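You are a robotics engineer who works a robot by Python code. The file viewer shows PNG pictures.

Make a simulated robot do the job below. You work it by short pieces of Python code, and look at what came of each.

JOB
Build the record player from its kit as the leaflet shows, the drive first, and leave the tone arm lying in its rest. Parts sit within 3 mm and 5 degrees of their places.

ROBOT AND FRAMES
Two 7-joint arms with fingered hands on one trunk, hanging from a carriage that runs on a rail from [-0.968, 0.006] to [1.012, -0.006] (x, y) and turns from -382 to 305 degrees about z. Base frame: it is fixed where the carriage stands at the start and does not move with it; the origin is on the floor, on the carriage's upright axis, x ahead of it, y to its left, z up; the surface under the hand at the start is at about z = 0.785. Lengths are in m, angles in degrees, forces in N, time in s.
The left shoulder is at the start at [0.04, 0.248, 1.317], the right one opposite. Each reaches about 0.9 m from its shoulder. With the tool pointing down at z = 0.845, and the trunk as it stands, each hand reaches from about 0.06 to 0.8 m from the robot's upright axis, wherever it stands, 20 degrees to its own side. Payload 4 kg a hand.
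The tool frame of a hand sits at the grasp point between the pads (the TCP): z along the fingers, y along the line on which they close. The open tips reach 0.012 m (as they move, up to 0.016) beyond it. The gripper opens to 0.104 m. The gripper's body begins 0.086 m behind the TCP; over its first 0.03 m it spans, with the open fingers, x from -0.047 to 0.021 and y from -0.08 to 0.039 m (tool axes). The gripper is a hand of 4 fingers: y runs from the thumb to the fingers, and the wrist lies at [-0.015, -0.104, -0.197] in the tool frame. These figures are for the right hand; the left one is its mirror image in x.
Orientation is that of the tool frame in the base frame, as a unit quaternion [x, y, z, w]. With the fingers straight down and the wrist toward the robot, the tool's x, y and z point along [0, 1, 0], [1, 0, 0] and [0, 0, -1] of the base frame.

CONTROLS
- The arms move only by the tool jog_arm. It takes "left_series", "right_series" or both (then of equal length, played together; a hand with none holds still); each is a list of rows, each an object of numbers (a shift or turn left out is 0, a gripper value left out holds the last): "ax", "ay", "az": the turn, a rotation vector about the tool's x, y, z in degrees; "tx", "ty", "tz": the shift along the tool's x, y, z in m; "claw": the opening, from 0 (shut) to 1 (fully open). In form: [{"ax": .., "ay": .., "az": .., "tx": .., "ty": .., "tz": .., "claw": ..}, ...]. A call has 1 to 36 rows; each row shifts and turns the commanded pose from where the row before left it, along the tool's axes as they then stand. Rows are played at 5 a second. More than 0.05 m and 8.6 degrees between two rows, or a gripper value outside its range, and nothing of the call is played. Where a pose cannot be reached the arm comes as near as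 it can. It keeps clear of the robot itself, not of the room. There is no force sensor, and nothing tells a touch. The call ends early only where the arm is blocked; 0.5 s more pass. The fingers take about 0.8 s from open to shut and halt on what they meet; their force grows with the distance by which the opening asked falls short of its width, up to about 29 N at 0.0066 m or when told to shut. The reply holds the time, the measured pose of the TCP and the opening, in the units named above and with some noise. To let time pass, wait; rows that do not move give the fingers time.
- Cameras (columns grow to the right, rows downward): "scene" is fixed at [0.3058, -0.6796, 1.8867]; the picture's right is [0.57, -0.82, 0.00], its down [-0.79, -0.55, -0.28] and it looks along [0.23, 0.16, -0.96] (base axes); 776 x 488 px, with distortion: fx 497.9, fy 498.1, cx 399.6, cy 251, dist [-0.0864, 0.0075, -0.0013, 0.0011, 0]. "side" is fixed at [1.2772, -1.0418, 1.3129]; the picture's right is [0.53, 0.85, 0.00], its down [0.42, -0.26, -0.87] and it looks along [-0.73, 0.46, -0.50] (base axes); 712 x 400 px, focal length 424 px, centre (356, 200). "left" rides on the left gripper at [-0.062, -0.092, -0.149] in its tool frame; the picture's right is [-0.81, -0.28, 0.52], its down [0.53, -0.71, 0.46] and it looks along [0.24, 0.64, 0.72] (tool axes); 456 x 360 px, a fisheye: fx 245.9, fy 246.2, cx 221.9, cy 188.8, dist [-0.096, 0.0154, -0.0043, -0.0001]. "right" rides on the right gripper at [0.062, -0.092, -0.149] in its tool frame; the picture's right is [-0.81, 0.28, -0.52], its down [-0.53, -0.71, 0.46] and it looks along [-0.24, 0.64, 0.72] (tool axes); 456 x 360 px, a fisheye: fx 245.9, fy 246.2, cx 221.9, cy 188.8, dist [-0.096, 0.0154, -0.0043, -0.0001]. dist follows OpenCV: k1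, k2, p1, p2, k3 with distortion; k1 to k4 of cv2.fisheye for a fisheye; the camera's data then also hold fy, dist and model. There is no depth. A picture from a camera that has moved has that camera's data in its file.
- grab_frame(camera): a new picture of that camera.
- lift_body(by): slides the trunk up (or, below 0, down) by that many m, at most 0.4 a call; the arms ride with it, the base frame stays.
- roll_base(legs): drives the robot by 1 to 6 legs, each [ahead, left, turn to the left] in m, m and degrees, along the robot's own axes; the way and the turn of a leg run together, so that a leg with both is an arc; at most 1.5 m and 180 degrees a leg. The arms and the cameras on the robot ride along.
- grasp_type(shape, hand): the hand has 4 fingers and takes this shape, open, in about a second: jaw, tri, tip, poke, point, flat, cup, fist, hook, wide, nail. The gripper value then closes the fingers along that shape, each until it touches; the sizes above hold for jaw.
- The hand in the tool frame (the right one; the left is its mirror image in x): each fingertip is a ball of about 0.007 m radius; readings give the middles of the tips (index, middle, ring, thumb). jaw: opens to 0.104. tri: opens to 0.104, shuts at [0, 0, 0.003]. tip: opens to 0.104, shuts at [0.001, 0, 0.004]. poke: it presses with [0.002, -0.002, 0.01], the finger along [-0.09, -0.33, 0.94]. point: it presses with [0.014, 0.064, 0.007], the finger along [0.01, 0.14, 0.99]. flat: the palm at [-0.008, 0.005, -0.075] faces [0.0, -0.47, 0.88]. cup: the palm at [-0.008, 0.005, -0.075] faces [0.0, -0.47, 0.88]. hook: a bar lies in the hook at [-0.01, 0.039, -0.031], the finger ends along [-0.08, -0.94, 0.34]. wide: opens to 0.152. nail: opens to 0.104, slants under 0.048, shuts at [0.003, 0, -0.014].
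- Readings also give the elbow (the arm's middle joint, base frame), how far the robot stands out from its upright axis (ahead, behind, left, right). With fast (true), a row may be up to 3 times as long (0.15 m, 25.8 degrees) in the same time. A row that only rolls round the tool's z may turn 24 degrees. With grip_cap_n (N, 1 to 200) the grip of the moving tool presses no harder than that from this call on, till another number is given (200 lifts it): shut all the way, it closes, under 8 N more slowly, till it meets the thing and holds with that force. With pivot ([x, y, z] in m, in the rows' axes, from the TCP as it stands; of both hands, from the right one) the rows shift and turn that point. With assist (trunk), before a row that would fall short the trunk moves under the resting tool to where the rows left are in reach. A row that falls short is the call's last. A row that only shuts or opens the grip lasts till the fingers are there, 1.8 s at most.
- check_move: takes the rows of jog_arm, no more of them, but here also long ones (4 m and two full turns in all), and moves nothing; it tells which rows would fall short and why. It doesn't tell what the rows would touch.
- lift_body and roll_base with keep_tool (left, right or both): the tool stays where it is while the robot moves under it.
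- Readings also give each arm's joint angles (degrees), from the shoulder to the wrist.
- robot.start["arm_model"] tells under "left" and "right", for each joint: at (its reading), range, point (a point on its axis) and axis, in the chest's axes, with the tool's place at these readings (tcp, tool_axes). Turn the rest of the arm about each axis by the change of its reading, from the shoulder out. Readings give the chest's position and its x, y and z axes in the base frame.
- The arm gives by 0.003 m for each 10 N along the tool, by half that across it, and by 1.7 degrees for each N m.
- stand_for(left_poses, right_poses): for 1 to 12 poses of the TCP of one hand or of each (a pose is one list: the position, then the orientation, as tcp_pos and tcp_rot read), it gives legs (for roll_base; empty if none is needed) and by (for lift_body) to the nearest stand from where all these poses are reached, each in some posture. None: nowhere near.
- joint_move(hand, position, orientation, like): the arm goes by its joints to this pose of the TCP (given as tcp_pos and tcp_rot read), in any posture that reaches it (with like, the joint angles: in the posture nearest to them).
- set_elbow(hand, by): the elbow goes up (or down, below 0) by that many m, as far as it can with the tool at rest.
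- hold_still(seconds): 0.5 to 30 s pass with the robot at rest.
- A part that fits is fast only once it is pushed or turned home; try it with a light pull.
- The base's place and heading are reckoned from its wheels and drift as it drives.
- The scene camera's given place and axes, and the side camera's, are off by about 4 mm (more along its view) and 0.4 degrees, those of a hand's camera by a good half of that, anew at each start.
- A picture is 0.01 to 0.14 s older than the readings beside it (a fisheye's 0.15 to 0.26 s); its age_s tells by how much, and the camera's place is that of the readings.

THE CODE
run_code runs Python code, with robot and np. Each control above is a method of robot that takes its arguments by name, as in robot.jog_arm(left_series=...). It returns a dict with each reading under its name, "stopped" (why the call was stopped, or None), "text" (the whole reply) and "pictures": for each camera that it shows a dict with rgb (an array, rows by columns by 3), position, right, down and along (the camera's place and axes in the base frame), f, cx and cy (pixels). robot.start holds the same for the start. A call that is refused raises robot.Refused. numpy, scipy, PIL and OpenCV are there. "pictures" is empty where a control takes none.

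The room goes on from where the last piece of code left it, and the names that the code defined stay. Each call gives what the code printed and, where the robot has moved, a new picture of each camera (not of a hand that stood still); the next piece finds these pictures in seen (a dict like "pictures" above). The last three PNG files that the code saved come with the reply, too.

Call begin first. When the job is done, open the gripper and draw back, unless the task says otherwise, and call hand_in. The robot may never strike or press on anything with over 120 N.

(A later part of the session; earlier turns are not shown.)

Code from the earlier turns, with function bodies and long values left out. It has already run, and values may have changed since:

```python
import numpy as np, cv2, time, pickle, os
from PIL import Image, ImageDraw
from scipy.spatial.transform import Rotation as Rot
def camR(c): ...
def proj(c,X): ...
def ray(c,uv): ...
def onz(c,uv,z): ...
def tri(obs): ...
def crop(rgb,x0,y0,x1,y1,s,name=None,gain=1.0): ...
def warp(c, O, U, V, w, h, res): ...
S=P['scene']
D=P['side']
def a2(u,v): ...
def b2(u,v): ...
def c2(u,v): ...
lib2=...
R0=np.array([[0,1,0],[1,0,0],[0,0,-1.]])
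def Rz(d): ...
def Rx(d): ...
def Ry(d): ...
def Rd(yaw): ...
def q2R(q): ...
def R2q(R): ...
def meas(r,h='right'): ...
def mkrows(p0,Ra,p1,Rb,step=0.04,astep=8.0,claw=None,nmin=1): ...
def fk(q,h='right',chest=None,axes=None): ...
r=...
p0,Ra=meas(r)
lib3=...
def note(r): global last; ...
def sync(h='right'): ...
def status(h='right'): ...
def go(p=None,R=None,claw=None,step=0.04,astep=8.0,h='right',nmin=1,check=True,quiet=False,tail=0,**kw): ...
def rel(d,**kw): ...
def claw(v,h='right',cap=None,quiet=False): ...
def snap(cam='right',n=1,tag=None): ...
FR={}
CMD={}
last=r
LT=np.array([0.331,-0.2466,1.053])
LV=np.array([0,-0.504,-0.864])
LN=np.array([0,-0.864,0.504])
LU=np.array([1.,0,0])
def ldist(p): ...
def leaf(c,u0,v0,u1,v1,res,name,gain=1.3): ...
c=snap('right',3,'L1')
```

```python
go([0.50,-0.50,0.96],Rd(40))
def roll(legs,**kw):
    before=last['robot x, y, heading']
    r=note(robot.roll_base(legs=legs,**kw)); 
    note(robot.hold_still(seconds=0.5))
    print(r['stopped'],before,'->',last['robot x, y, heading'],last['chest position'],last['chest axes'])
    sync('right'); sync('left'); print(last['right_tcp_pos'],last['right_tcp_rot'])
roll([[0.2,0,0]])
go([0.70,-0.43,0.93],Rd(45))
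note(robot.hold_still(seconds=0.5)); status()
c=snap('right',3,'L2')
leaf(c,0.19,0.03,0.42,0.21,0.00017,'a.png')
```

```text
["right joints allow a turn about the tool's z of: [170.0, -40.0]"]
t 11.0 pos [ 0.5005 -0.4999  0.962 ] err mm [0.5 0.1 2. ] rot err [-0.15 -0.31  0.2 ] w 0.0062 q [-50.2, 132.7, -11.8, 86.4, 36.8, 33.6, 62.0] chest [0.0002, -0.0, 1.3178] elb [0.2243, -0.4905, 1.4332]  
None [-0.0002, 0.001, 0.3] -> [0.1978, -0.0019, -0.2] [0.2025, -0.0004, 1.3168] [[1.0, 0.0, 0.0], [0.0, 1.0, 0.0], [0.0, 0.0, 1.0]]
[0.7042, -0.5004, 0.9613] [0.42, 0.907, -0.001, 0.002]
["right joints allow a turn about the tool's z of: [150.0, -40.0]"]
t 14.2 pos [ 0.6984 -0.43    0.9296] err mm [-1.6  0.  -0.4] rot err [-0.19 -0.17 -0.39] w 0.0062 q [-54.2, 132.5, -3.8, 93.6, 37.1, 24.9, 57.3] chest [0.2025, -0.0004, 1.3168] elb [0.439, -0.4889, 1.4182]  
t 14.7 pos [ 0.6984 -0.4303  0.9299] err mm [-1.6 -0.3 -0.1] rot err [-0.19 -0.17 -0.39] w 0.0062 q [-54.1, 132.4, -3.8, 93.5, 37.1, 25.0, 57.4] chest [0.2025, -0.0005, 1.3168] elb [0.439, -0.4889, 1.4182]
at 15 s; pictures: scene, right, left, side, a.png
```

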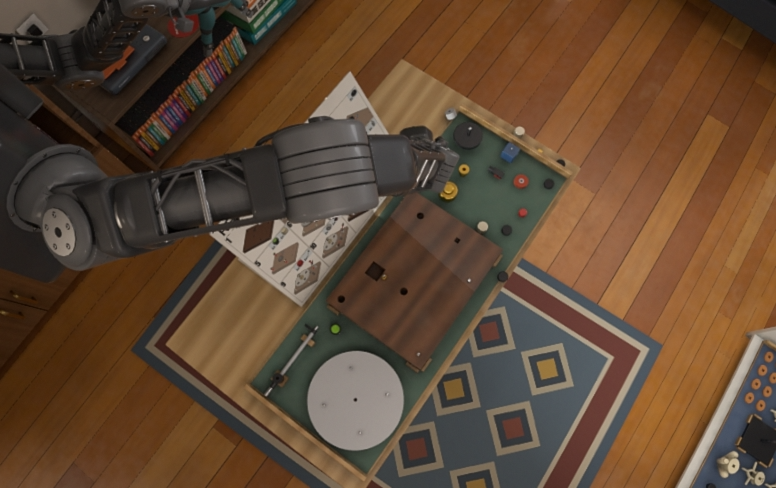

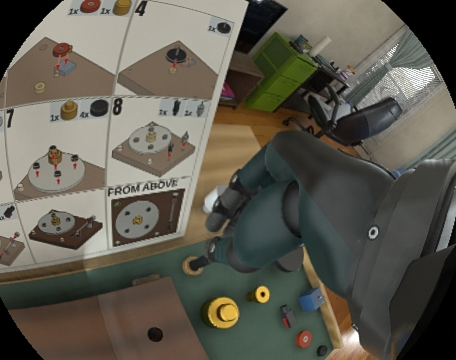

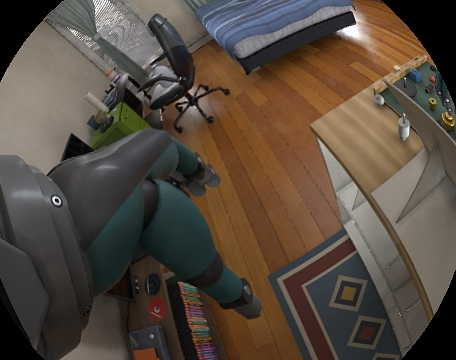

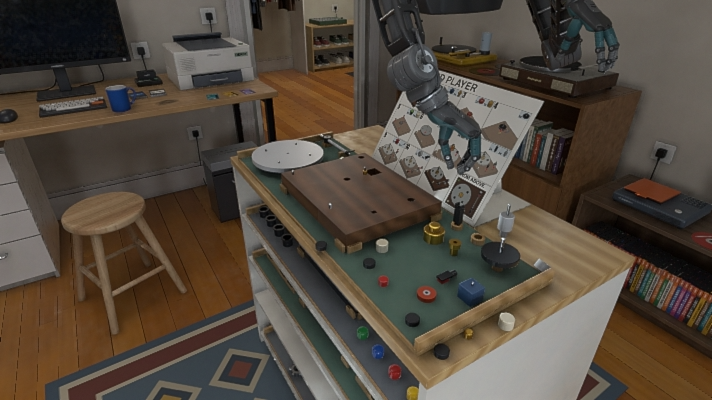

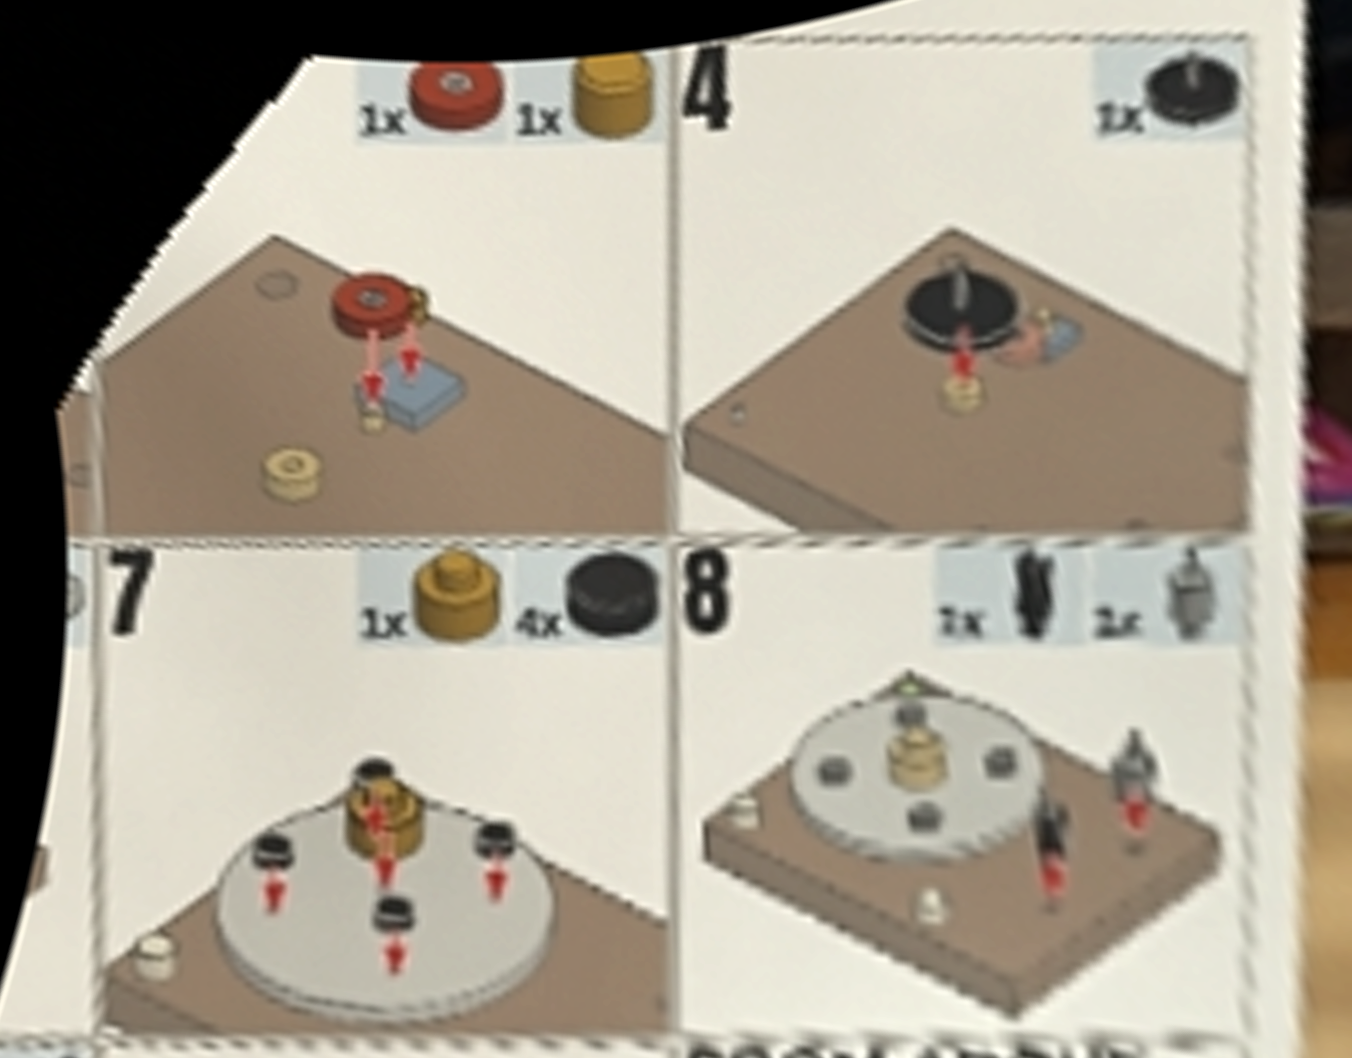

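```python
go([0.72,-0.42,0.895],Rd(45))
note(robot.hold_still(seconds=0.5)); status()
c=snap('right',3,'L3')
leaf(c,0.19,0.11,0.42,0.30,0.00016,'a.png')
```

```text
["right joints allow a turn about the tool's z of: [30.0, 0.0]"]
t 15.5 pos [ 0.7196 -0.4189  0.8944] err mm [-0.4  1.1 -0.6] rot err [-0.15 -0.06 -0.39] w 0.0062 q [-64.9, 133.6, 4.0, 86.6, 38.6, 24.8, 57.0] chest [0.2025, -0.0005, 1.3168] elb [0.461, -0.4819, 1.3826]  
t 16.0 pos [ 0.7196 -0.4188  0.8947] err mm [-0.4  1.2 -0.3] rot err [-0.19 -0.17 -0.39] w 0.0062 q [-64.8, 133.5, 4.0, 86.7, 38.6, 24.7, 56.8] chest [0.2025, -0.0005, 1.3168] elb [0.4597, -0.4799, 1.3872]
at 16 s; pictures: scene, right, side, a.png
```

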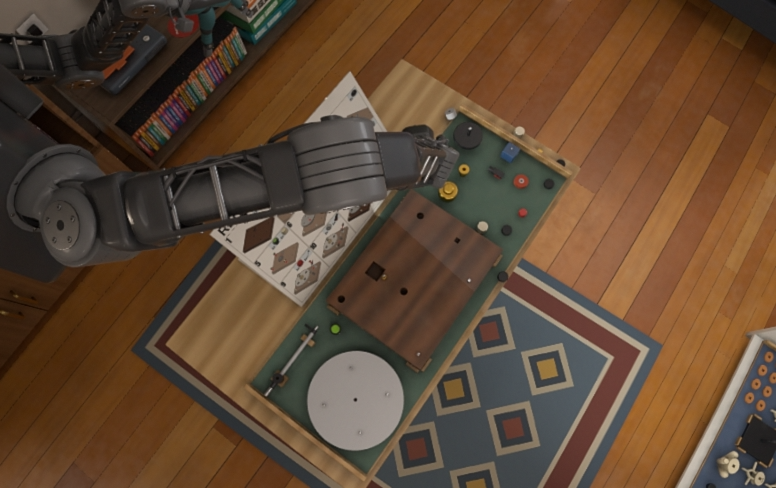

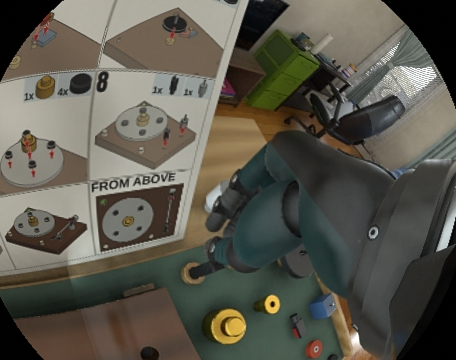

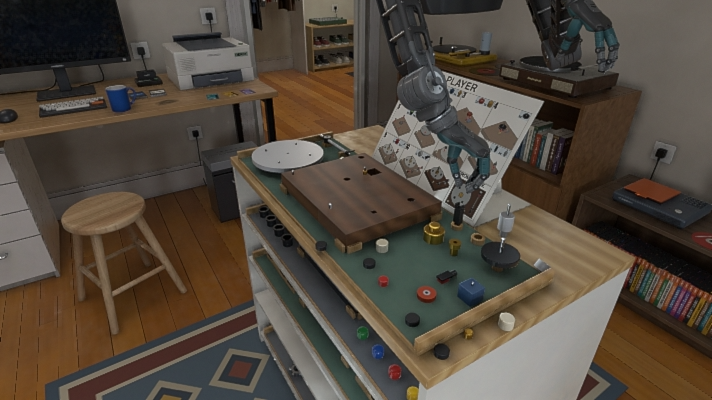

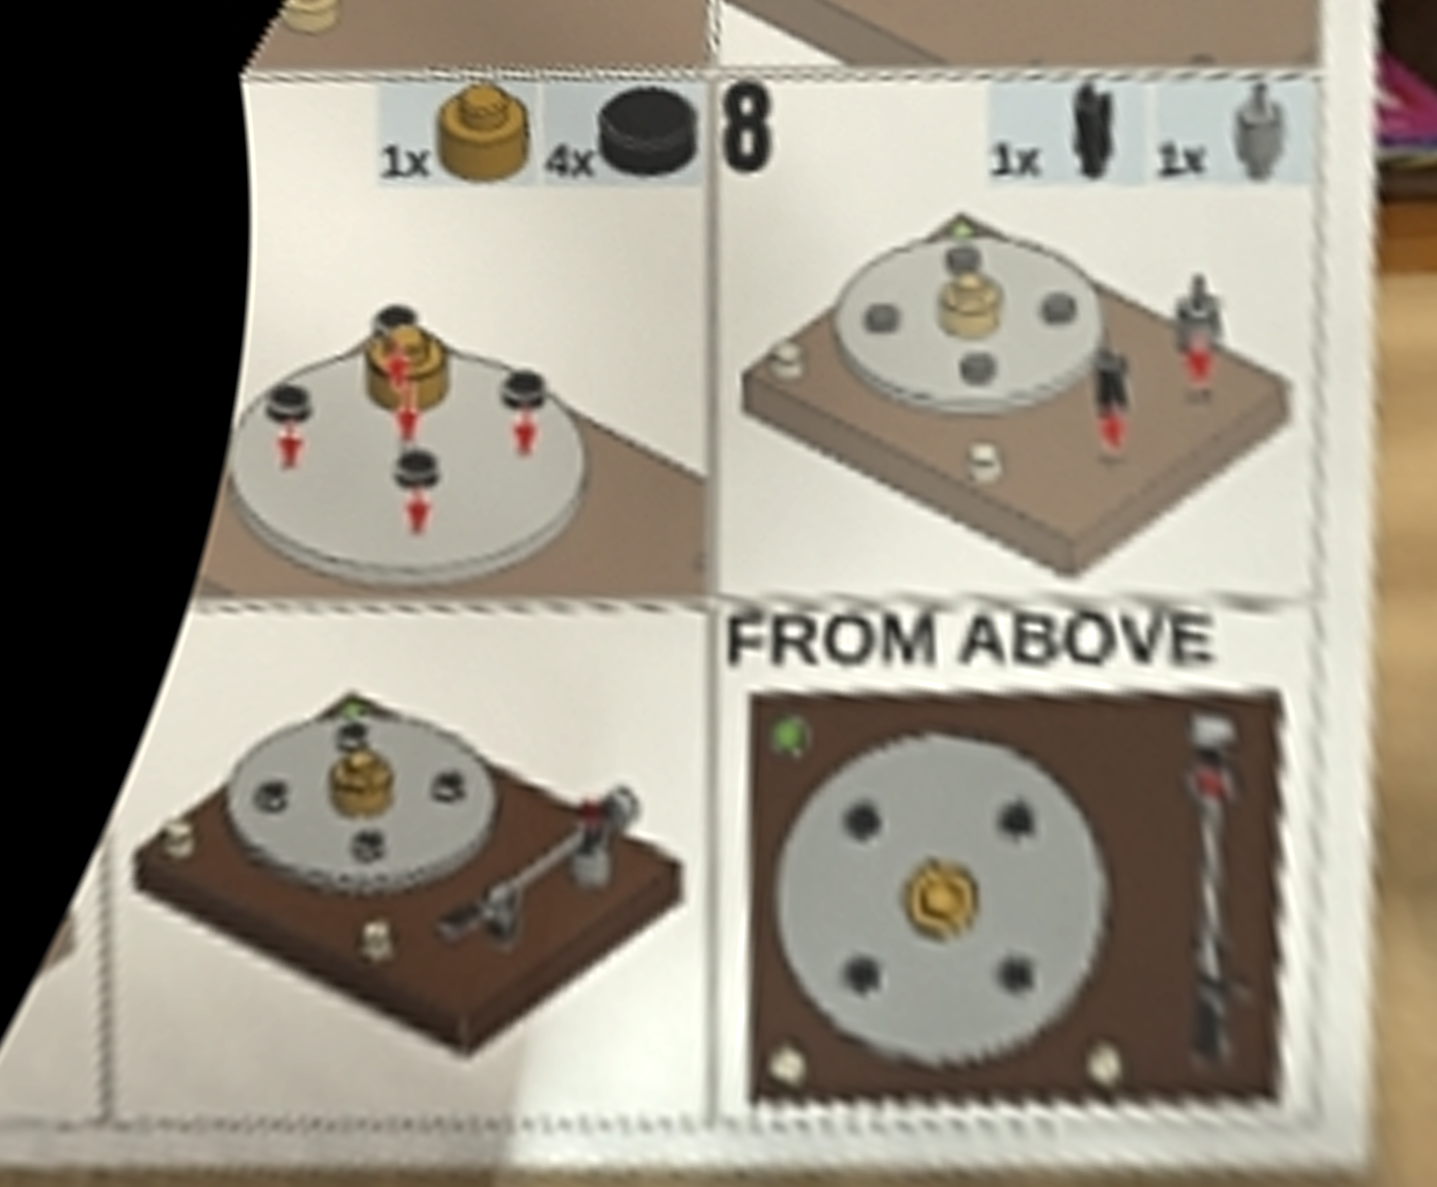

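```python
go([0.72,-0.46,0.96],Rd(40))
def rel_cam(c):
    p,R=meas(c['read']); return R.T@(c['position']-p), R.T@camR(c).T
base=None
for k,c in FR.items():
    t,M=rel_cam(c)
    if base is None: base=M; print(M.T)
    print(k,t,np.degrees(Rot.from_matrix(M@base.T).as_rotvec()))
    q=c['read']['right_joint angles']
    p,R,pts=fk(q,'right',np.array(c['read']['chest position']),np.eye(3))
    pm,Rm=meas(c['read'])
    print('   fk-meas',(p-pm)*1000,np.degrees(Rot.from_matrix(R@Rm.T).as_rotvec()))
print(open('now.json').read()[:600]); print(os.listdir('pics')[:20])
```

```text
["right joints allow a turn about the tool's z of: [160.0, -40.0]"]
t 16.8 pos [ 0.7202 -0.4602  0.9621] err mm [ 0.2 -0.2  2.1] rot err [ 0.36 -0.04  0.1 ] w 0.0062 q [-51.1, 134.6, -7.5, 89.3, 36.9, 29.2, 64.4] chest [0.2026, -0.0004, 1.3167] elb [0.4374, -0.4854, 1.4344]  
[[-0.811   0.2709 -0.5185]
 [-0.5306 -0.7138  0.457 ]
 [-0.2463  0.6458  0.7227]]
L0 [ 0.0625 -0.0927 -0.1478] [0. 0. 0.]
   fk-meas [-0.7499  0.3659 -0.1806] [-0.0326  0.0141 -0.0914]
L1 [ 0.0609 -0.0926 -0.1478] [ 0.0577  0.0807 -0.2262]
   fk-meas [0.3634 0.4752 0.3266] [ 0.1295 -0.0447  0.0053]
L2 [ 0.0624 -0.0916 -0.1479] [ 0.1948  0.0998 -0.3218]
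   fk-meas [-0.1234  1.6134  0.6479] [0.0769 0.0181 0.0286]
L3 [ 0.0612 -0.0928 -0.1483] [ 0.2171  0.2316 -0.4067]
   fk-meas [-0.6793 -0.3196  0.0272] [0.0552 0.1042 0.1636]
{"scene": "pics/049_scene", "right": "pics/049_right", "left": "pics/049_left", "side": "pics/049_side"}
['001_scene.png', '021_right.json', '001_right.png', '028_right.json', '022_scene.json', '049_right.json', '047_right.json', '042_side.png', '000_scene.png', '042_scene.png', '042_right.png', '013_scene.png', '030_right.json', '039_right.json', '031_scene.json', '000_left.json', '001_right.json', '000_left.png', '022_right.png', '039_right.png']
at 17 s; pictures: scene, right, side
```

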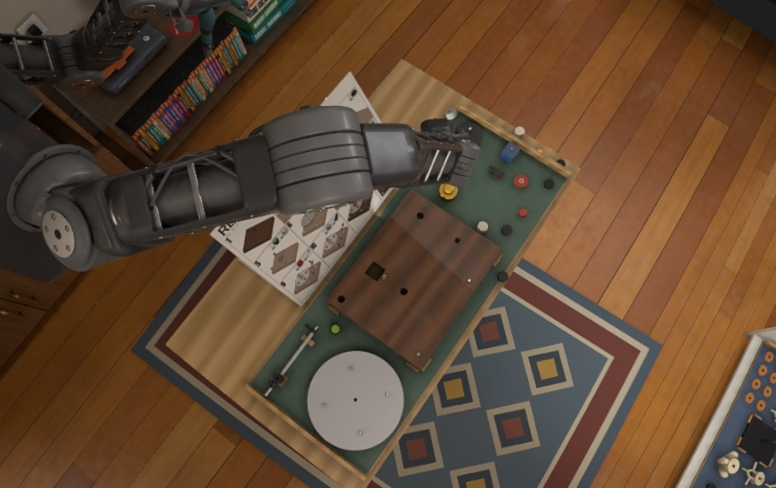

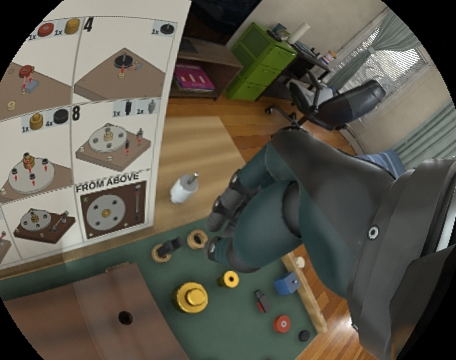

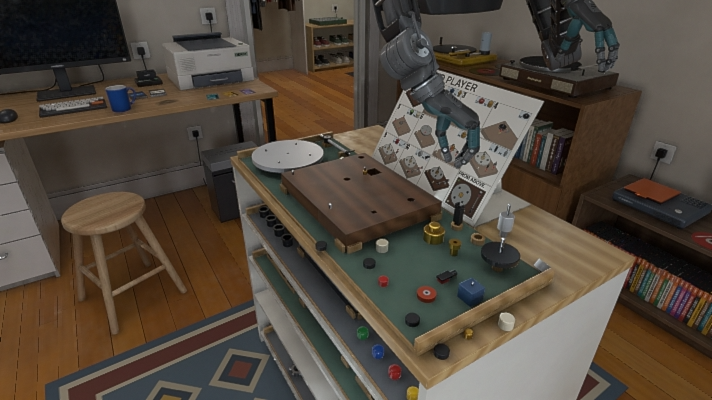

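```python
rough={'motor':((930,303),(755,703)),'bearing':((791,357),(705,578)),'idler':((964,393),(619,727)),'pulley':((1020,302),(746,843)),
'subplatter':((803,257),(842,606)),'knobA':((847,529),(486,577)),'knobB':((959,242),(861,801)),'weight':((743,417),(644,524)),
'pad1':((908,679),(304,582)),'pad2':((920,540),(448,634)),'pad3':((1046,402),(577,802)),'pad4':((1082,340),(665,897)),
'cap':((968,488),(490,686)),'rest':((672,356),(716,462)),'pillar':((637,240),(866,464)),'cw':((751,188),(963,640)),'cart':((888,367),(680,674)),
'pinA':((808,691),(330,462)),'pinB':((656,913),(218,362)),'post':((552,680),(434,352)),'ring':((709,327),(774,562)),'hub':((232,985),(321,260))}
RP={}
for k,(u,v) in rough.items():
    X,e=tri([(S,a2(*u)),(D,b2(*v))]); RP[k]=X; print(k,X,e)
print('lamp',onz(S,a2(405,837),0.82))
from scipy.optimize import least_squares
def ik(p,R,q0,chest,head,h='right',wq=1e-4):
    A=Rz(head); m=robot.start['arm_model'][h]; lo,hi=np.array(m['range']).T
    pl=A.T@(np.array(p)-chest); Rl=A.T@R
    def f(q):
        pp,RR,_=fk(q,h); return np.r_[(pp-pl),0.3*Rot.from_matrix(RR@Rl.T).as_rotvec(),wq*np.radians(q-q0)]
    s=least_squares(f,np.clip(q0,lo+2.1,hi-2.1),bounds=(lo+2,hi-2),max_nfev=60,x_scale=30)
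    return s.x,np.linalg.norm(s.fun[:6])
pp,RR,pts=fk(np.array(last['right_joint angles']))
print(pts,np.linalg.norm(pts[3]-pts[1]),np.linalg.norm(pts[5]-pts[3]))
```

```text
motor [ 0.9103 -0.5759  0.8296] [array([0.2, 0.7]), array([ 1. , -0.3])]
bearing [ 0.8059 -0.5129  0.8305] [array([0.5, 1.4]), array([ 1.7, -0.5])]
idler [ 0.8688 -0.6378  0.8101] [array([0.5, 1.1]), array([ 1.6, -0.4])]
pulley [ 0.9677 -0.6341  0.8035] [array([0.5, 1.2]), array([ 1.9, -0.5])]
subplatter [ 0.8814 -0.4736  0.8392] [array([0.2, 0.6]), array([ 0.8, -0.3])]
knobA [ 0.716  -0.6234  0.8189] [array([0.7, 1.4]), array([ 1.7, -0.4])]
knobB [ 0.9827 -0.5654  0.8095] [array([0.3, 1. ]), array([ 1.5, -0.4])]
weight [ 0.741  -0.51    0.8354] [array([0.4, 1. ]), array([ 1.1, -0.3])]
pad1 [ 0.646  -0.7236  0.8104] [array([0.9, 1.4]), array([ 1.8, -0.3])]
pad2 [ 0.7442 -0.6732  0.8101] [array([0.6, 1.2]), array([ 1.5, -0.3])]
pad3 [ 0.901  -0.6949  0.8085] [array([0.4, 0.9]), array([ 1.5, -0.3])]
pad4 [ 0.9698 -0.6923  0.8003] [array([0.5, 1.1]), array([ 1.9, -0.4])]
cap [ 0.8012 -0.6814  0.8118] [array([0.5, 1. ]), array([ 1.4, -0.3])]
rest [ 0.7393 -0.4444  0.8641] [array([0.5, 1.4]), array([ 1.5, -0.5])]
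pillar [ 0.8033 -0.3677  0.8698] [array([0.2, 0.8]), array([ 0.9, -0.3])]
cw [ 0.924  -0.4007  0.8115] [array([0.4, 1.6]), array([ 2.1, -0.7])]
cart [ 0.8529 -0.5765  0.811 ] [array([0.4, 0.9]), array([ 1.3, -0.3])]
pinA [ 0.5835 -0.6676  0.856 ] [array([0.8, 1.4]), array([ 1.5, -0.3])]
pinB [ 0.394  -0.667   0.8576] [array([1. , 1.5]), array([ 1.5, -0.2])]
post [ 0.4849 -0.5152  0.8651] [array([0.6, 1.2]), array([ 1.1, -0.3])]
ring [ 0.7997 -0.4414  0.8128] [array([0.3, 0.9]), array([ 1. , -0.3])]
hub [ 0.1863 -0.4563  0.8356] [array([1.1, 1.9]), array([ 1.4, -0.3])]
lamp [ 0.34   -0.4859  0.82  ]
[[ 0.04   -0.1765  0.    ]
 [ 0.04   -0.2483  0.    ]
 [ 0.0933 -0.3176  0.0429]
 [ 0.2342 -0.4821  0.1176]
 [ 0.3135 -0.5153  0.0387]
 [ 0.4466 -0.5393 -0.1583]
 [ 0.4719 -0.5176 -0.2022]] 0.32594823422612584 0.352841062330737
at 17 s; pictures: none, as the robot has not moved
```

```python
# mirror test + posture study for heading -90
q=np.array(last['right_joint angles'])
pr,Rr,ptr=fk(q,'right'); pl,Rl,ptl=fk(q,'left'); print(pr,pl); print(Rr);print(Rl)
def seg_leaf_clear(pts):
    # min distance of arm centre line to the leaflet rectangle
    best=9
    for a,b in zip(pts[:-1],pts[1:]):
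        for t in np.linspace(0,1,12):
            p=a+(b-a)*t-LT; u=np.clip(p@LU,0,0.42); v=np.clip(p@LV,0,0.297)
            best=min(best,np.linalg.norm(p-u*LU-v*LV))
    return best
chest=np.array([0.55,0,1.267])
for name,p,yaw in [('motor',(0.91,-0.576,0.82),-90),('pad4',(0.97,-0.69,0.80),-90),('pillar',(0.803,-0.368,0.84),-90),('hole',(0.485,-0.49,0.86),-120),('hole',(0.485,-0.49,0.86),-90),('pinB',(0.394,-0.667,0.86),-120),('cw',(0.6445,-0.46,0.9),180),('cart',(0.6445,-0.67,0.9),180)]:
    for q0 in ([20,100,-70,90,20,0,90],[0,130,-40,90,30,20,90]):
        q,e=ik(p,Rd(yaw),np.array(q0,float),chest,-90,'left')
        pp,RR,pts=fk(q,'left',chest,Rz(-90).T)
        print(name,yaw,np.round(q),round(e,4),pts[3],round(seg_leaf_clear(np.vstack([pts[1:],pp])),3))
```

```text
[ 0.5169 -0.4591 -0.355 ] [ 0.517   0.4591 -0.3552]
[[-0.6445  0.7646  0.0005]
 [ 0.7646  0.6445  0.0071]
 [ 0.0051  0.005  -1.    ]]
[[ 0.6445  0.7646  0.0005]
 [ 0.7646 -0.6445 -0.0072]
 [-0.0052  0.005  -1.    ]]
motor -90 [ 49.  62. -76.  92.  40. -40.  50.] 0.0 [ 1.0701 -0.1808  1.155 ] 0.238
motor -90 [-64. 145.   8.  98.   3. -17. 141.] 0.0344 [ 0.9811 -0.2944  1.3571] 0.238
pad4 -90 [ 53.  42. -66.  51.  63. -35.  11.] 0.0 [ 0.9942 -0.2544  1.119 ] 0.225
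pad4 -90 [-64. 145.   7.  85.  -0.  -6. 145.] 0.109 [ 0.9814 -0.2942  1.357 ] 0.297
pillar -90 [ 21.  74. -65. 134.   9. -60.  79.] 0.0 [ 1.1017 -0.094   1.1609] 0.052
pillar -90 [  4.  70. -47. 134.   9. -61.  72.] 0.0 [ 1.0954 -0.0692  1.1362] 0.052
hole -120 [ 57.  21. -87.  98.  29. -62.  56.] 0.0 [ 0.8855 -0.3053  1.0989] 0.108
hole -120 [-64. 145.  41. 124.  33. -29.  95.] 0.1683 [ 0.9679 -0.2995  1.3677] 0.133
hole -90 [ 51.  13. -82.  95.  16. -84.  81.] 0.0 [ 0.8409 -0.2952  1.0688] 0.073
hole -90 [-64. 145.  43. 127.  41. -44. 114.] 0.1921 [ 0.9671 -0.2996  1.3687] 0.138
pinB -120 [ 65. -19. -73.  23.  47. -42.  18.] 0.0 [ 0.6672 -0.3139  1.1485] 0.114
pinB -120 [-64. 145.  46. 112.  44. -21.  83.] 0.2912 [ 0.9664 -0.2997  1.3698] 0.236
cw 180 [ 69.  48. -91. 103. -81.  48. 135.] 0.0 [ 1.0191 -0.2642  1.1819] 0.107
cw 180 [-64. 145.  32. 110. -21.  19.  98.] 0.034 [ 0.971  -0.2988  1.3643] 0.106
cart 180 [ 75.  12. -88.  30. -58.  68.  97.] 0.0 [ 0.8329 -0.353   1.183 ] 0.172
cart 180 [-64. 145.  36.  91. -13.  28.  89.] 0.1473 [ 0.9697 -0.2991  1.3655] 0.245
at 17 s; pictures: none, as the robot has not moved
```

```python
def ik_e(p,R,q0,chest,head,ez,h='right',we=0.02):
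    A=Rz(head); m=robot.start['arm_model'][h]; lo,hi=np.array(m['range']).T
    pl=A.T@(np.array(p)-chest); Rl=A.T@R
    def f(q):
        pp,RR,pts=fk(q,h); return np.r_[(pp-pl),0.3*Rot.from_matrix(RR@Rl.T).as_rotvec(),we*(pts[3][2]+chest[2]-ez)]
    s=least_squares(f,np.clip(q0,lo+4.1,hi-4.1),bounds=(lo+4,hi-4),max_nfev=80,x_scale=30)
    return s.x,np.linalg.norm(s.fun[:6])
t0=time.time()
for chest in (np.array([0.55,0,1.317]),):
  for name,p,yaw in [('motor',(0.91,-0.576,0.82),-90),('pad4',(0.97,-0.69,0.80),-90),('pillar',(0.803,-0.368,0.84),-90),('hole',(0.485,-0.49,0.86),-120),('hole',(0.485,-0.49,0.86),-90),('hole',(0.485,-0.49,0.86),-180),('pinB',(0.394,-0.667,0.86),-120),('cw',(0.6445,-0.46,0.9),180),('cart',(0.6445,-0.67,0.9),180)]:
    for ez in (1.25,1.35):
        q,e=ik_e(p,Rd(yaw),np.array([90,50,-110,90,20,0,90.]),chest,-90,ez,'left')
        pp,RR,pts=fk(q,'left',chest,Rz(-90).T)
        print(name,yaw,np.round(q),round(e,4),pts[3],round(seg_leaf_clear(np.vstack([pts[1:-1]])),3))
print(time.time()-t0)
```

```text
motor -90 [  75.   55. -118.   85.   33.  -26.   76.] 0.0 [ 1.0491 -0.2371  1.25  ] 0.248
motor -90 [  90.   47. -143.   85.   22.  -21.  102.] 0.0 [ 1.0228 -0.2752  1.2938] 0.248
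pad4 -90 [  76.   29. -143.   38.  155.  -10.  -21.] 0.0 [ 0.9411 -0.3174  1.2226] 0.251
pad4 -90 [  76.   29. -143.   38.  155.  -10.  -21.] 0.0001 [ 0.9412 -0.3174  1.2227] 0.251
pillar -90 [  71.   67. -125.  127.    1.  -56.  103.] 0.0 [ 1.0861 -0.1775  1.25  ] 0.067
pillar -90 [  86.   60. -143.  127.    0.  -56.  114.] 0.0 [ 1.0694 -0.2172  1.2805] 0.067
hole -120 [  81.   12. -121.   92.   33.  -45.   85.] 0.0 [ 0.8414 -0.3561  1.25  ] 0.141
hole -120 [  98.   -3. -143.   92.   33.  -33.  113.] 0.0 [ 0.7629 -0.3635  1.3355] 0.141
hole -90 [  81.    4. -122.   89.   38.  -65.  111.] 0.0 [ 0.7944 -0.359   1.25  ] 0.122
hole -90 [  98.  -12. -143.   89.   52.  -50.  129.] 0.0 [ 0.7141 -0.3543  1.3361] 0.122
hole -180 [  81.   13. -120.   76.  -58.   26.  129.] 0.0 [ 0.8446 -0.3556  1.25  ] 0.221
hole -180 [  94.    1. -143.   76.    0.   18.   91.] 0.0 [ 0.7871 -0.3657  1.3144] 0.225
pinB -120 [ 64. -19. -90.  20.  61. -33.  20.] 0.0136 [ 0.6635 -0.3072  1.1878] 0.148
pinB -120 [ 64. -19. -91.  20.  61. -33.  20.] 0.0136 [ 0.6635 -0.3073  1.1881] 0.148
cw 180 [  77.   44. -107.   98.  -73.   37.  128.] 0.0 [ 1.0036 -0.2841  1.25  ] 0.212
cw 180 [ 101.   31. -142.   98.  -24.   20.   97.] 0.0 [ 0.9469 -0.3282  1.35  ] 0.22
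cart 180 [  73.    1. -112.   11.  -32.   68.   85.] 0.0035 [ 0.775  -0.3477  1.2121] 0.186
cart 180 [  74.    1. -116.   11.  -27.   67.   84.] 0.0035 [ 0.7758 -0.3479  1.2126] 0.187
2.9056577682495117
at 17 s; pictures: none, as the robot has not moved
```

```python
go([0.62,-0.46,1.10],Rd(0))
note(robot.lift_body(by=0.2)); sync('right'); sync('left'); status('right'); status('left')
qn=np.array([80,45,-120,100,25,-35,90.])
ch=np.array(last['chest position'])
for h,s in (('right',-1),('left',1)):
    p=ch+np.array([0.45,s*0.25,-0.30])
    q,e=ik_e(p,Rd(0),qn,ch,0,ch[2]+0.0,h); print(h,p,q,e)
    r=note(robot.joint_move(hand=h,position=[float(x) for x in p],orientation=R2q(Rd(0)),like=[float(x) for x in q]))
    CMD[h]=(p,Rd(0)); status(h)
```

```text
["right joints allow a turn about the tool's z of: [160.0, -360.0]"]
t 18.2 pos [ 0.6178 -0.4615  1.1009] err mm [-2.2 -1.5  0.9] rot err [ 0.08 -0.41 -0.32] w 0.0062 q [-3.2, 143.0, -34.2, 127.8, 53.5, -1.0, 78.1] chest [0.2025, -0.0005, 1.3167] elb [0.2811, -0.4569, 1.5641]  
t 21.2 pos [ 0.6197 -0.4605  1.2996] err mm [0. 0. 0.] rot err [0. 0. 0.] w 0.0062 q [-3.9, 143.5, -33.9, 127.6, 63.4, -0.5, 68.6] chest [0.2031, -0.0013, 1.5151] elb [0.2858, -0.4553, 1.7641]  
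t 21.2 pos [ 0.6626 -0.0061  1.2877] err mm [0. 0. 0.] rot err [0. 0. 0.] w 0.1037 q [33.1, 4.0, -45.5, 119.0, 0.0, -113.5, 45.7] chest [0.2031, -0.0013, 1.5151] elb [0.4357, 0.2473, 1.256]  
right [ 0.6531 -0.2513  1.2151] [  96.2607   72.5817 -116.2951  133.787    39.3387  -61.0058   77.5135] 4.9195739330983525e-11
t 25.1 pos [ 0.654  -0.2504  1.2159] err mm [0.9 0.9 0.8] rot err [ 0.   -0.32 -0.16] w 0.0062 q [92.5, 73.2, -111.9, 133.9, 39.3, -62.0, 76.5] chest [0.203, -0.0008, 1.5121] elb [0.3653, -0.5495, 1.5072]  
left [0.6531 0.2487 1.2151] [  96.326    72.6034 -116.3514  133.8047   39.3607  -61.0053   77.4988] 4.017036663291193e-11
t 28.3 pos [0.6541 0.2468 1.2149] err mm [ 1.  -1.9 -0.2] rot err [0.   0.16 0.  ] w 0.1037 q [91.9, 72.9, -111.6, 133.7, 39.4, -61.9, 76.4] chest [0.2021, -0.0013, 1.516] elb [0.3678, 0.5502, 1.5103]
at 28 s; pictures: scene, right, left, side
```

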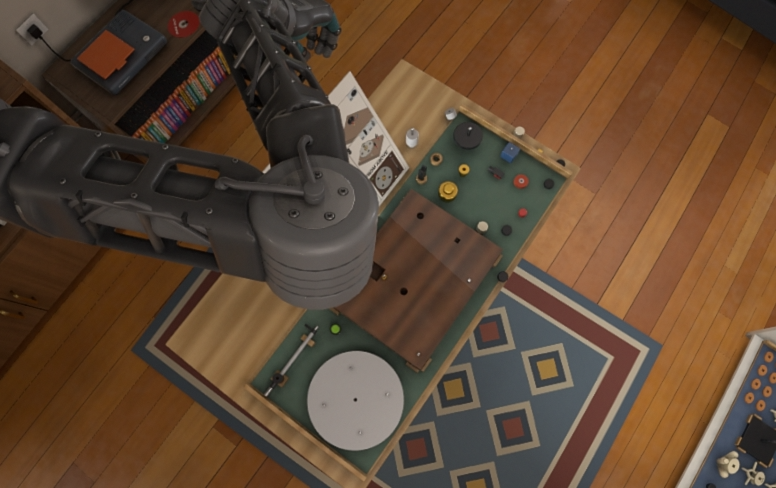

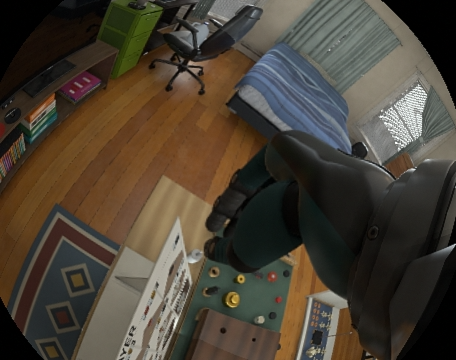

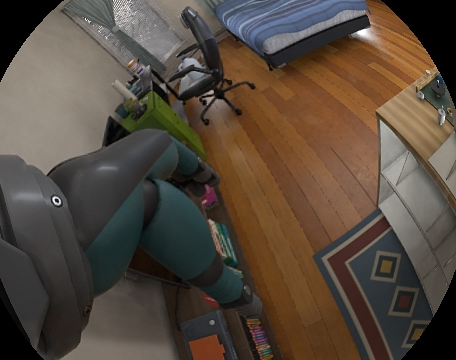

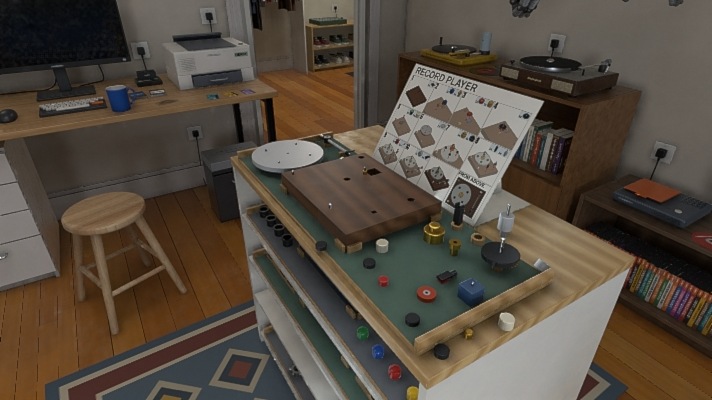

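```python
roll([[0.40,0,0],[0,0,-90]])
status('right'); status('left')
snap('scene',6,'S0'); snap('side',6,'D0')
```

```text
None [0.2051, 0.0004, -0.0] -> [0.5979, -0.0054, -90.9] [0.6027, -0.0035, 1.5153] [[-0.0174, -0.9998, 0.0], [0.9998, -0.0174, 0.0], [0.0, 0.0, 1.0]]
[0.3443, -0.4498, 1.2144] [1.0, -0.011, -0.001, 0.001]
t 35.1 pos [ 0.3443 -0.4498  1.2144] err mm [0. 0. 0.] rot err [0. 0. 0.] w 0.0062 q [90.4, 73.3, -110.2, 133.7, 38.7, -62.0, 76.3] chest [0.6027, -0.0035, 1.5153] elb [0.0503, -0.1525, 1.5043]  
t 35.1 pos [ 0.8438 -0.4588  1.2161] err mm [0. 0. 0.] rot err [0. 0. 0.] w 0.1037 q [91.9, 72.9, -111.6, 133.6, 39.4, -61.9, 76.3] chest [0.6027, -0.0035, 1.5153] elb [1.1486, -0.1772, 1.5071]
at 35 s; pictures: scene, right, left, side
```

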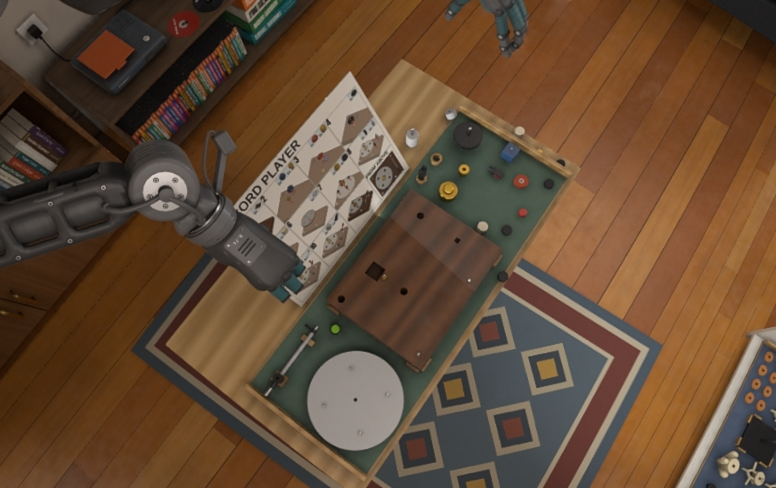

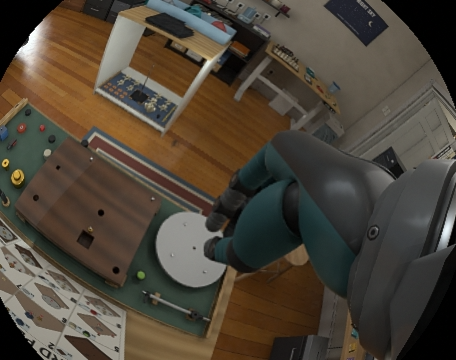

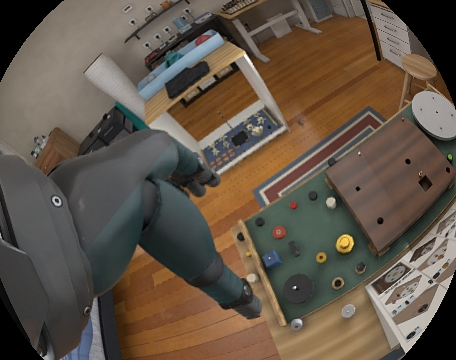

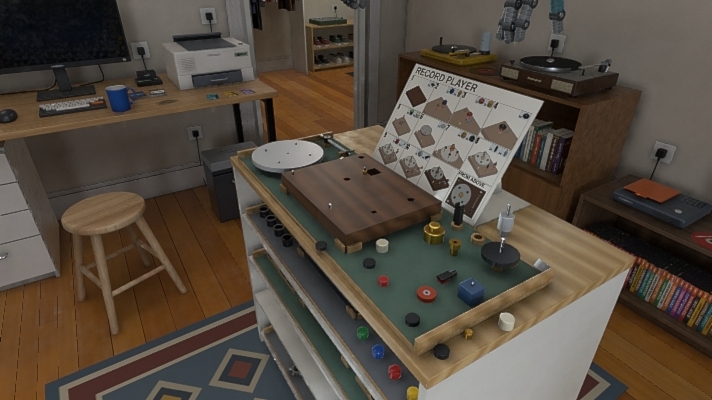

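```python
def armclear(h):
    p,R,pts=fk(np.array(last[h+'_joint angles']),h,np.array(last['chest position']),last['chest axes'])
    return seg_leaf_clear(pts[1:])
def status(h='right'):
    p,R=meas(last,h); pc,Rc_=CMD[h]
    print(h[0].upper(),'t',last['clock'],'pos',p,'err',np.round((p-pc)*1000,1),'rot',np.round(np.degrees(Rot.from_matrix(R@Rc_.T).as_rotvec()),1),'w',last[h+'_width'],'q',[round(x) for x in last[h+'_joint angles']],'chz',last['chest position'][2],'elbz',last[h+'_elbow'][2],'clr %.3f'%armclear(h),last['stopped'] or '')
def go(p=None,R=None,claw=None,step=0.04,astep=8.0,h='right',nmin=1,check=True,quiet=False,tail=0,**kw):
    p0,Ra=CMD[h]
    p=p0.copy() if p is None else np.array(p,float); R=Ra if R is None else R
    rows=mkrows(p0,Ra,p,R,step,astep,claw,nmin)+[dict(tx=0.0)]*tail
    for i in range(0,len(rows),36):
        ch=rows[i:i+36]
        if check:
            c=robot.check_move(**{h+'_series':ch})
            if 'every row is in reach' not in c['text']:
                raise RuntimeError('CHECK: '+c['text'])
        r=note(robot.jog_arm(**{h+'_series':ch},**kw))
        if r['stopped']:
            print('STOPPED',r['text']); sync(h); raise RuntimeError('stopped')
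        extra=[l for l in r['text'].split('\n') if not any(l.startswith(k) for k in ('clock','left_','right_','trunk travel','robot x','stands out','chest ','left joints allow','right joints allow'))]
        if extra: print(extra)
    CMD[h]=(p,R)
    if not quiet: status(h)
    return r
def still(s=0.5): return note(robot.hold_still(seconds=s))
def L(p=None,R=None,**kw): return go(p,R,h='left',**kw)
def Rr(p=None,R=None,**kw): return go(p,R,h='right',**kw)
Rr([0.35,-0.56,1.215],Rd(-90)); L([0.85,-0.56,1.215],Rd(-90))
note(robot.lift_body(by=-0.2)); sync('right'); sync('left'); status('right'); status('left')
ims=[]
for shp in ('tri','tip','nail'):
    r=note(robot.grasp_type(shape=shp,hand='left')); print(shp,r['left_width'],r['left_fingertips'])
    for v in (0.5,0.3,0.15):
        claw(v,'left'); 
        if v==0.3:
            c=snap('left'); d=snap('side'); ims.append(np.hstack([c['rgb'],np.array(crop(d['rgb'],420,0,600,180,2))]))
Image.fromarray(np.vstack(ims)).save('a.png')
```

```text
R t 36.2 pos [ 0.348  -0.5605  1.2169] err [-2.  -0.5  1.9] rot [-0.2 -0.3  0.2] w 0.0062 q [90, 60, -107, 112, 48, -55, 68] chz 1.5169 elbz 1.5108 clr 0.399 
L t 37.4 pos [ 0.8492 -0.5594  1.2162] err [-0.8  0.6  1.2] rot [-0.1 -0.  -0. ] w 0.1037 q [90, 62, -107, 114, 47, -56, 69] chz 1.5169 elbz 1.5082 clr 0.413 
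R t 40.3 pos [ 0.3477 -0.5609  1.0171] err [0. 0. 0.] rot [0. 0. 0.] w 0.0062 q [92, 60, -108, 112, 49, -55, 68] chz 1.3148 elbz 1.3125 clr 0.251 
L t 40.3 pos [ 0.8507 -0.5595  1.0151] err [0. 0. 0.] rot [0. 0. 0.] w 0.1037 q [93, 62, -110, 114, 48, -56, 70] chz 1.3148 elbz 1.3138 clr 0.286 
tri 0.102 [[-0.0079, 0.0578, 0.0031], [0.0083, 0.0588, 0.0042], [0.0257, -0.0068, -0.0512], [0.0001, -0.0591, 0.0022]]
w 0.0501 tips [[-0.0082, 0.0329, 0.0039], [0.009, 0.0333, 0.0039], [0.0253, -0.0072, -0.0557], [0.0004, -0.0328, 0.0031]] 
w 0.0303 tips [[-0.0096, 0.022, 0.0039], [0.0091, 0.0224, 0.0043], [0.0253, -0.0072, -0.0557], [0.0003, -0.0233, 0.0027]] 
w 0.0172 tips [[-0.009, 0.0145, 0.0041], [0.0095, 0.0148, 0.004], [0.0253, -0.0072, -0.0557], [-0.0007, -0.0146, 0.0027]] 
tip 0.0902 [[-0.0016, 0.0585, 0.0016], [0.009, -0.0045, -0.0447], [0.0253, -0.0072, -0.0557], [-0.0003, -0.0582, 0.0014]]
w 0.0511 tips [[-0.0006, 0.0329, 0.004], [0.0092, -0.0039, -0.0469], [0.0253, -0.0072, -0.0557], [0.0001, -0.034, 0.0028]] 
w 0.0295 tips [[0.0002, 0.022, 0.0037], [0.0092, -0.0039, -0.0469], [0.0245, -0.0067, -0.0557], [-0.0002, -0.0224, 0.0031]] 
w 0.0133 tips [[-0.0009, 0.0121, 0.0025], [0.0086, -0.0034, -0.0482], [0.0245, -0.0067, -0.0557], [-0.0003, -0.012, 0.0022]] 
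nail 0.0948 [[-0.0005, 0.0535, 0.0042], [0.0088, -0.0037, -0.0471], [0.0248, -0.0067, -0.0553], [0.0003, -0.0583, 0.0028]]
w 0.0516 tips [[-0.0012, 0.0309, -0.0122], [0.0099, -0.0045, -0.0478], [0.0245, -0.0066, -0.0562], [-0.001, -0.0309, -0.0122]] 
w 0.0307 tips [[-0.0025, 0.0222, -0.0137], [0.0099, -0.0045, -0.0478], [0.0249, -0.0081, -0.0541], [-0.0019, -0.0226, -0.0146]] 
w 0.0157 tips [[-0.0029, 0.0142, -0.0146], [0.0084, -0.0047, -0.0465], [0.0254, -0.0067, -0.0544], [-0.0035, -0.0157, -0.0149]]
at 55 s; pictures: scene, right, left, side, a.png
```

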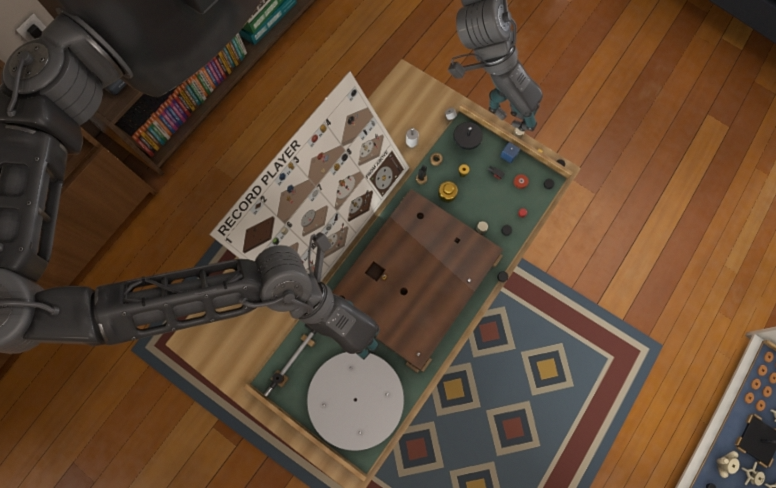

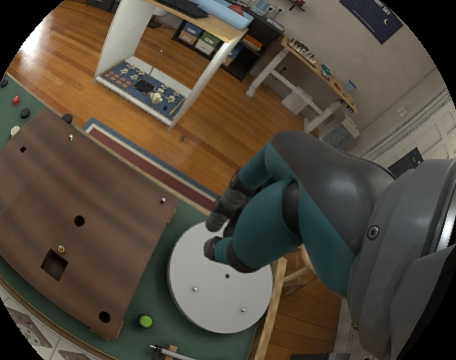

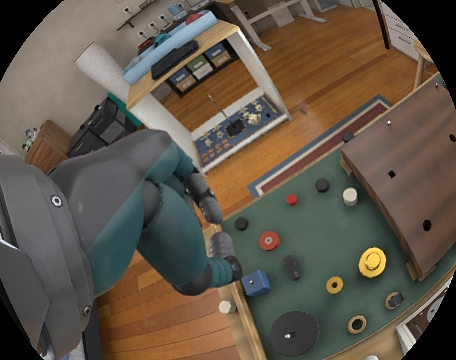

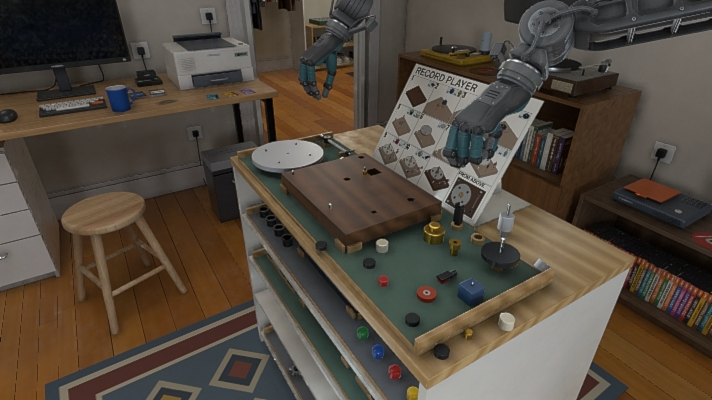

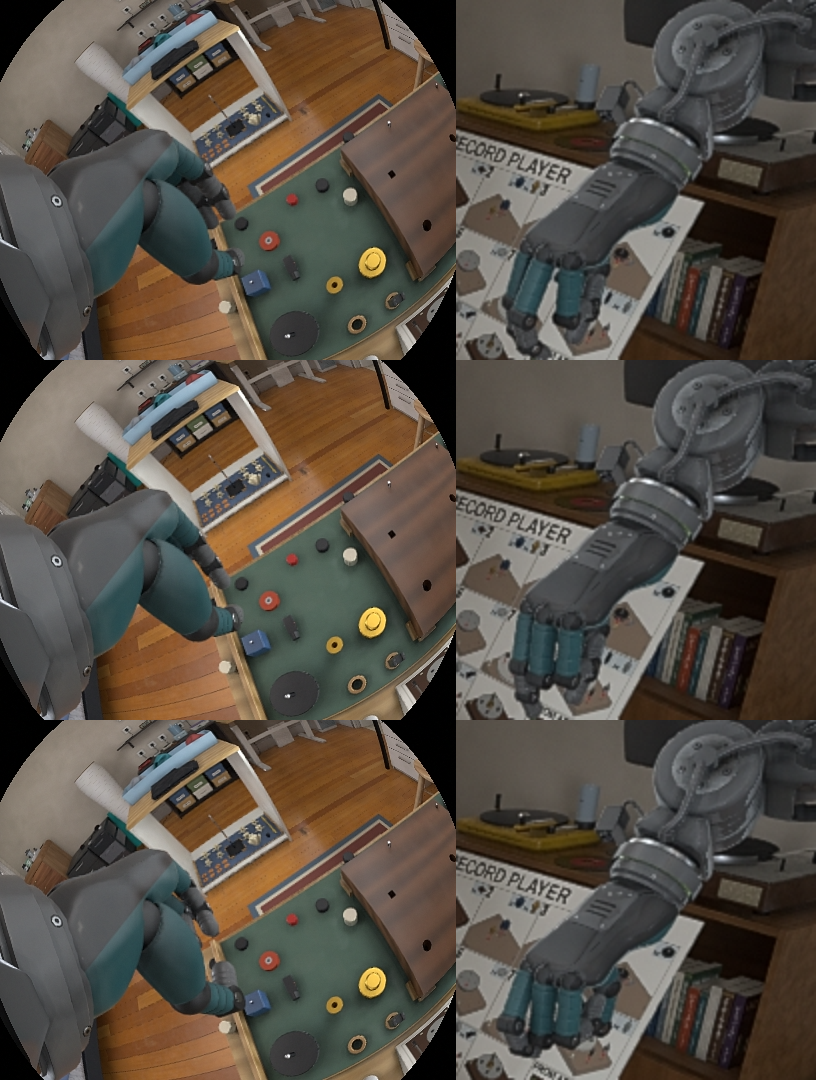

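```python
note(robot.grasp_type(shape='tri',hand='left')); claw(0.1,'left',quiet=True)
poses=[([0.92,-0.60,0.93],-90),([0.97,-0.66,0.88],-60),([1.0,-0.66,0.86],-100),([0.98,-0.56,0.90],-140),([0.93,-0.50,0.91],-175),([0.84,-0.66,0.88],-150),([0.80,-0.67,0.87],-90),([0.80,-0.58,0.90],-50),([0.86,-0.50,0.91],-90)]
for i,(p,y) in enumerate(poses):
    try:
        zc=max(CMD['left'][0][2],p[2],0.91)
        L([*CMD['left'][0][:2],zc],quiet=True); L([p[0],p[1],zc],Rd(y),quiet=True); L(p,Rd(y)); still(0.6); snap('left',2,'A%d'%i)
    except RuntimeError as e: print(i,e)
ks=[k for k in FR if k.startswith('A')]
def sheet(ks,name,nc=3,s=1):
    ims=[FR[k]['rgb'] for k in ks]
    while len(ims)%nc: ims.append(np.zeros_like(ims[0]))
    a=np.vstack([np.hstack(ims[i:i+nc]) for i in range(0,len(ims),nc)])
    Image.fromarray(a).resize((int(a.shape[1]*s),int(a.shape[0]*s)),Image.BICUBIC).save(name)
sheet(ks,'a.png'); print(ks)
```

```text
L t 60.7 pos [ 0.9187 -0.6003  0.9287] err [-1.3 -0.3 -1.3] rot [-0.1 -0.  -0. ] w 0.0114 q [84, 60, -111, 98, 46, -40, 64] chz 1.3156 elbz 1.2859 clr 0.311 
L t 63.6 pos [ 0.969  -0.66    0.8781] err [-1.   0.  -1.9] rot [ 0.2  0.3 -0.2] w 0.0114 q [77, 47, -109, 75, 45, -49, 87] chz 1.317 elbz 1.2503 clr 0.325 
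L t 67.3 pos [ 0.9972 -0.66    0.858 ] err [-2.8  0.  -2. ] rot [ 0.1  0.1 -0.2] w 0.0114 q [77, 51, -114, 65, 88, -19, 12] chz 1.3156 elbz 1.2509 clr 0.331 
L t 70.8 pos [ 0.9806 -0.5597  0.8996] err [ 0.6  0.3 -0.4] rot [-0.  -0.1 -0.3] w 0.0114 q [72, 67, -99, 82, 120, -36, -56] chz 1.3115 elbz 1.2578 clr 0.339 
L t 73.6 pos [ 0.9304 -0.5     0.9115] err [0.4 0.  1.5] rot [-0.1  0.1 -0.1] w 0.0114 q [69, 66, -95, 86, 124, -54, -84] chz 1.3151 elbz 1.2553 clr 0.341 
L t 76.6 pos [ 0.838  -0.6588  0.8803] err [-2.   1.2  0.3] rot [ 0.1  0.4 -0.2] w 0.0114 q [69, 38, -94, 56, 121, -42, -61] chz 1.3163 elbz 1.2162 clr 0.294 
L t 80.6 pos [ 0.8001 -0.6678  0.8692] err [ 0.1  2.2 -0.8] rot [ 0.   0.  -0.1] w 0.0114 q [79, 34, -115, 75, 46, -38, 74] chz 1.318 elbz 1.2521 clr 0.284 
L t 83.8 pos [ 0.7998 -0.5783  0.9   ] err [-0.2  1.7  0. ] rot [ 0.4  0.  -0.2] w 0.0114 q [81, 36, -112, 95, 43, -77, 117] chz 1.3155 elbz 1.261 clr 0.229 
L t 86.6 pos [ 0.8614 -0.5009  0.9081] err [ 1.4 -0.9 -1.9] rot [ 0.3  0.  -0.1] w 0.0114 q [86, 62, -121, 116, 27, -49, 87] chz 1.3185 elbz 1.292 clr 0.199 
['A0', 'A1', 'A2', 'A3', 'A4', 'A5', 'A6', 'A7', 'A8']
at 87 s; pictures: scene, left, side, a.png
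```

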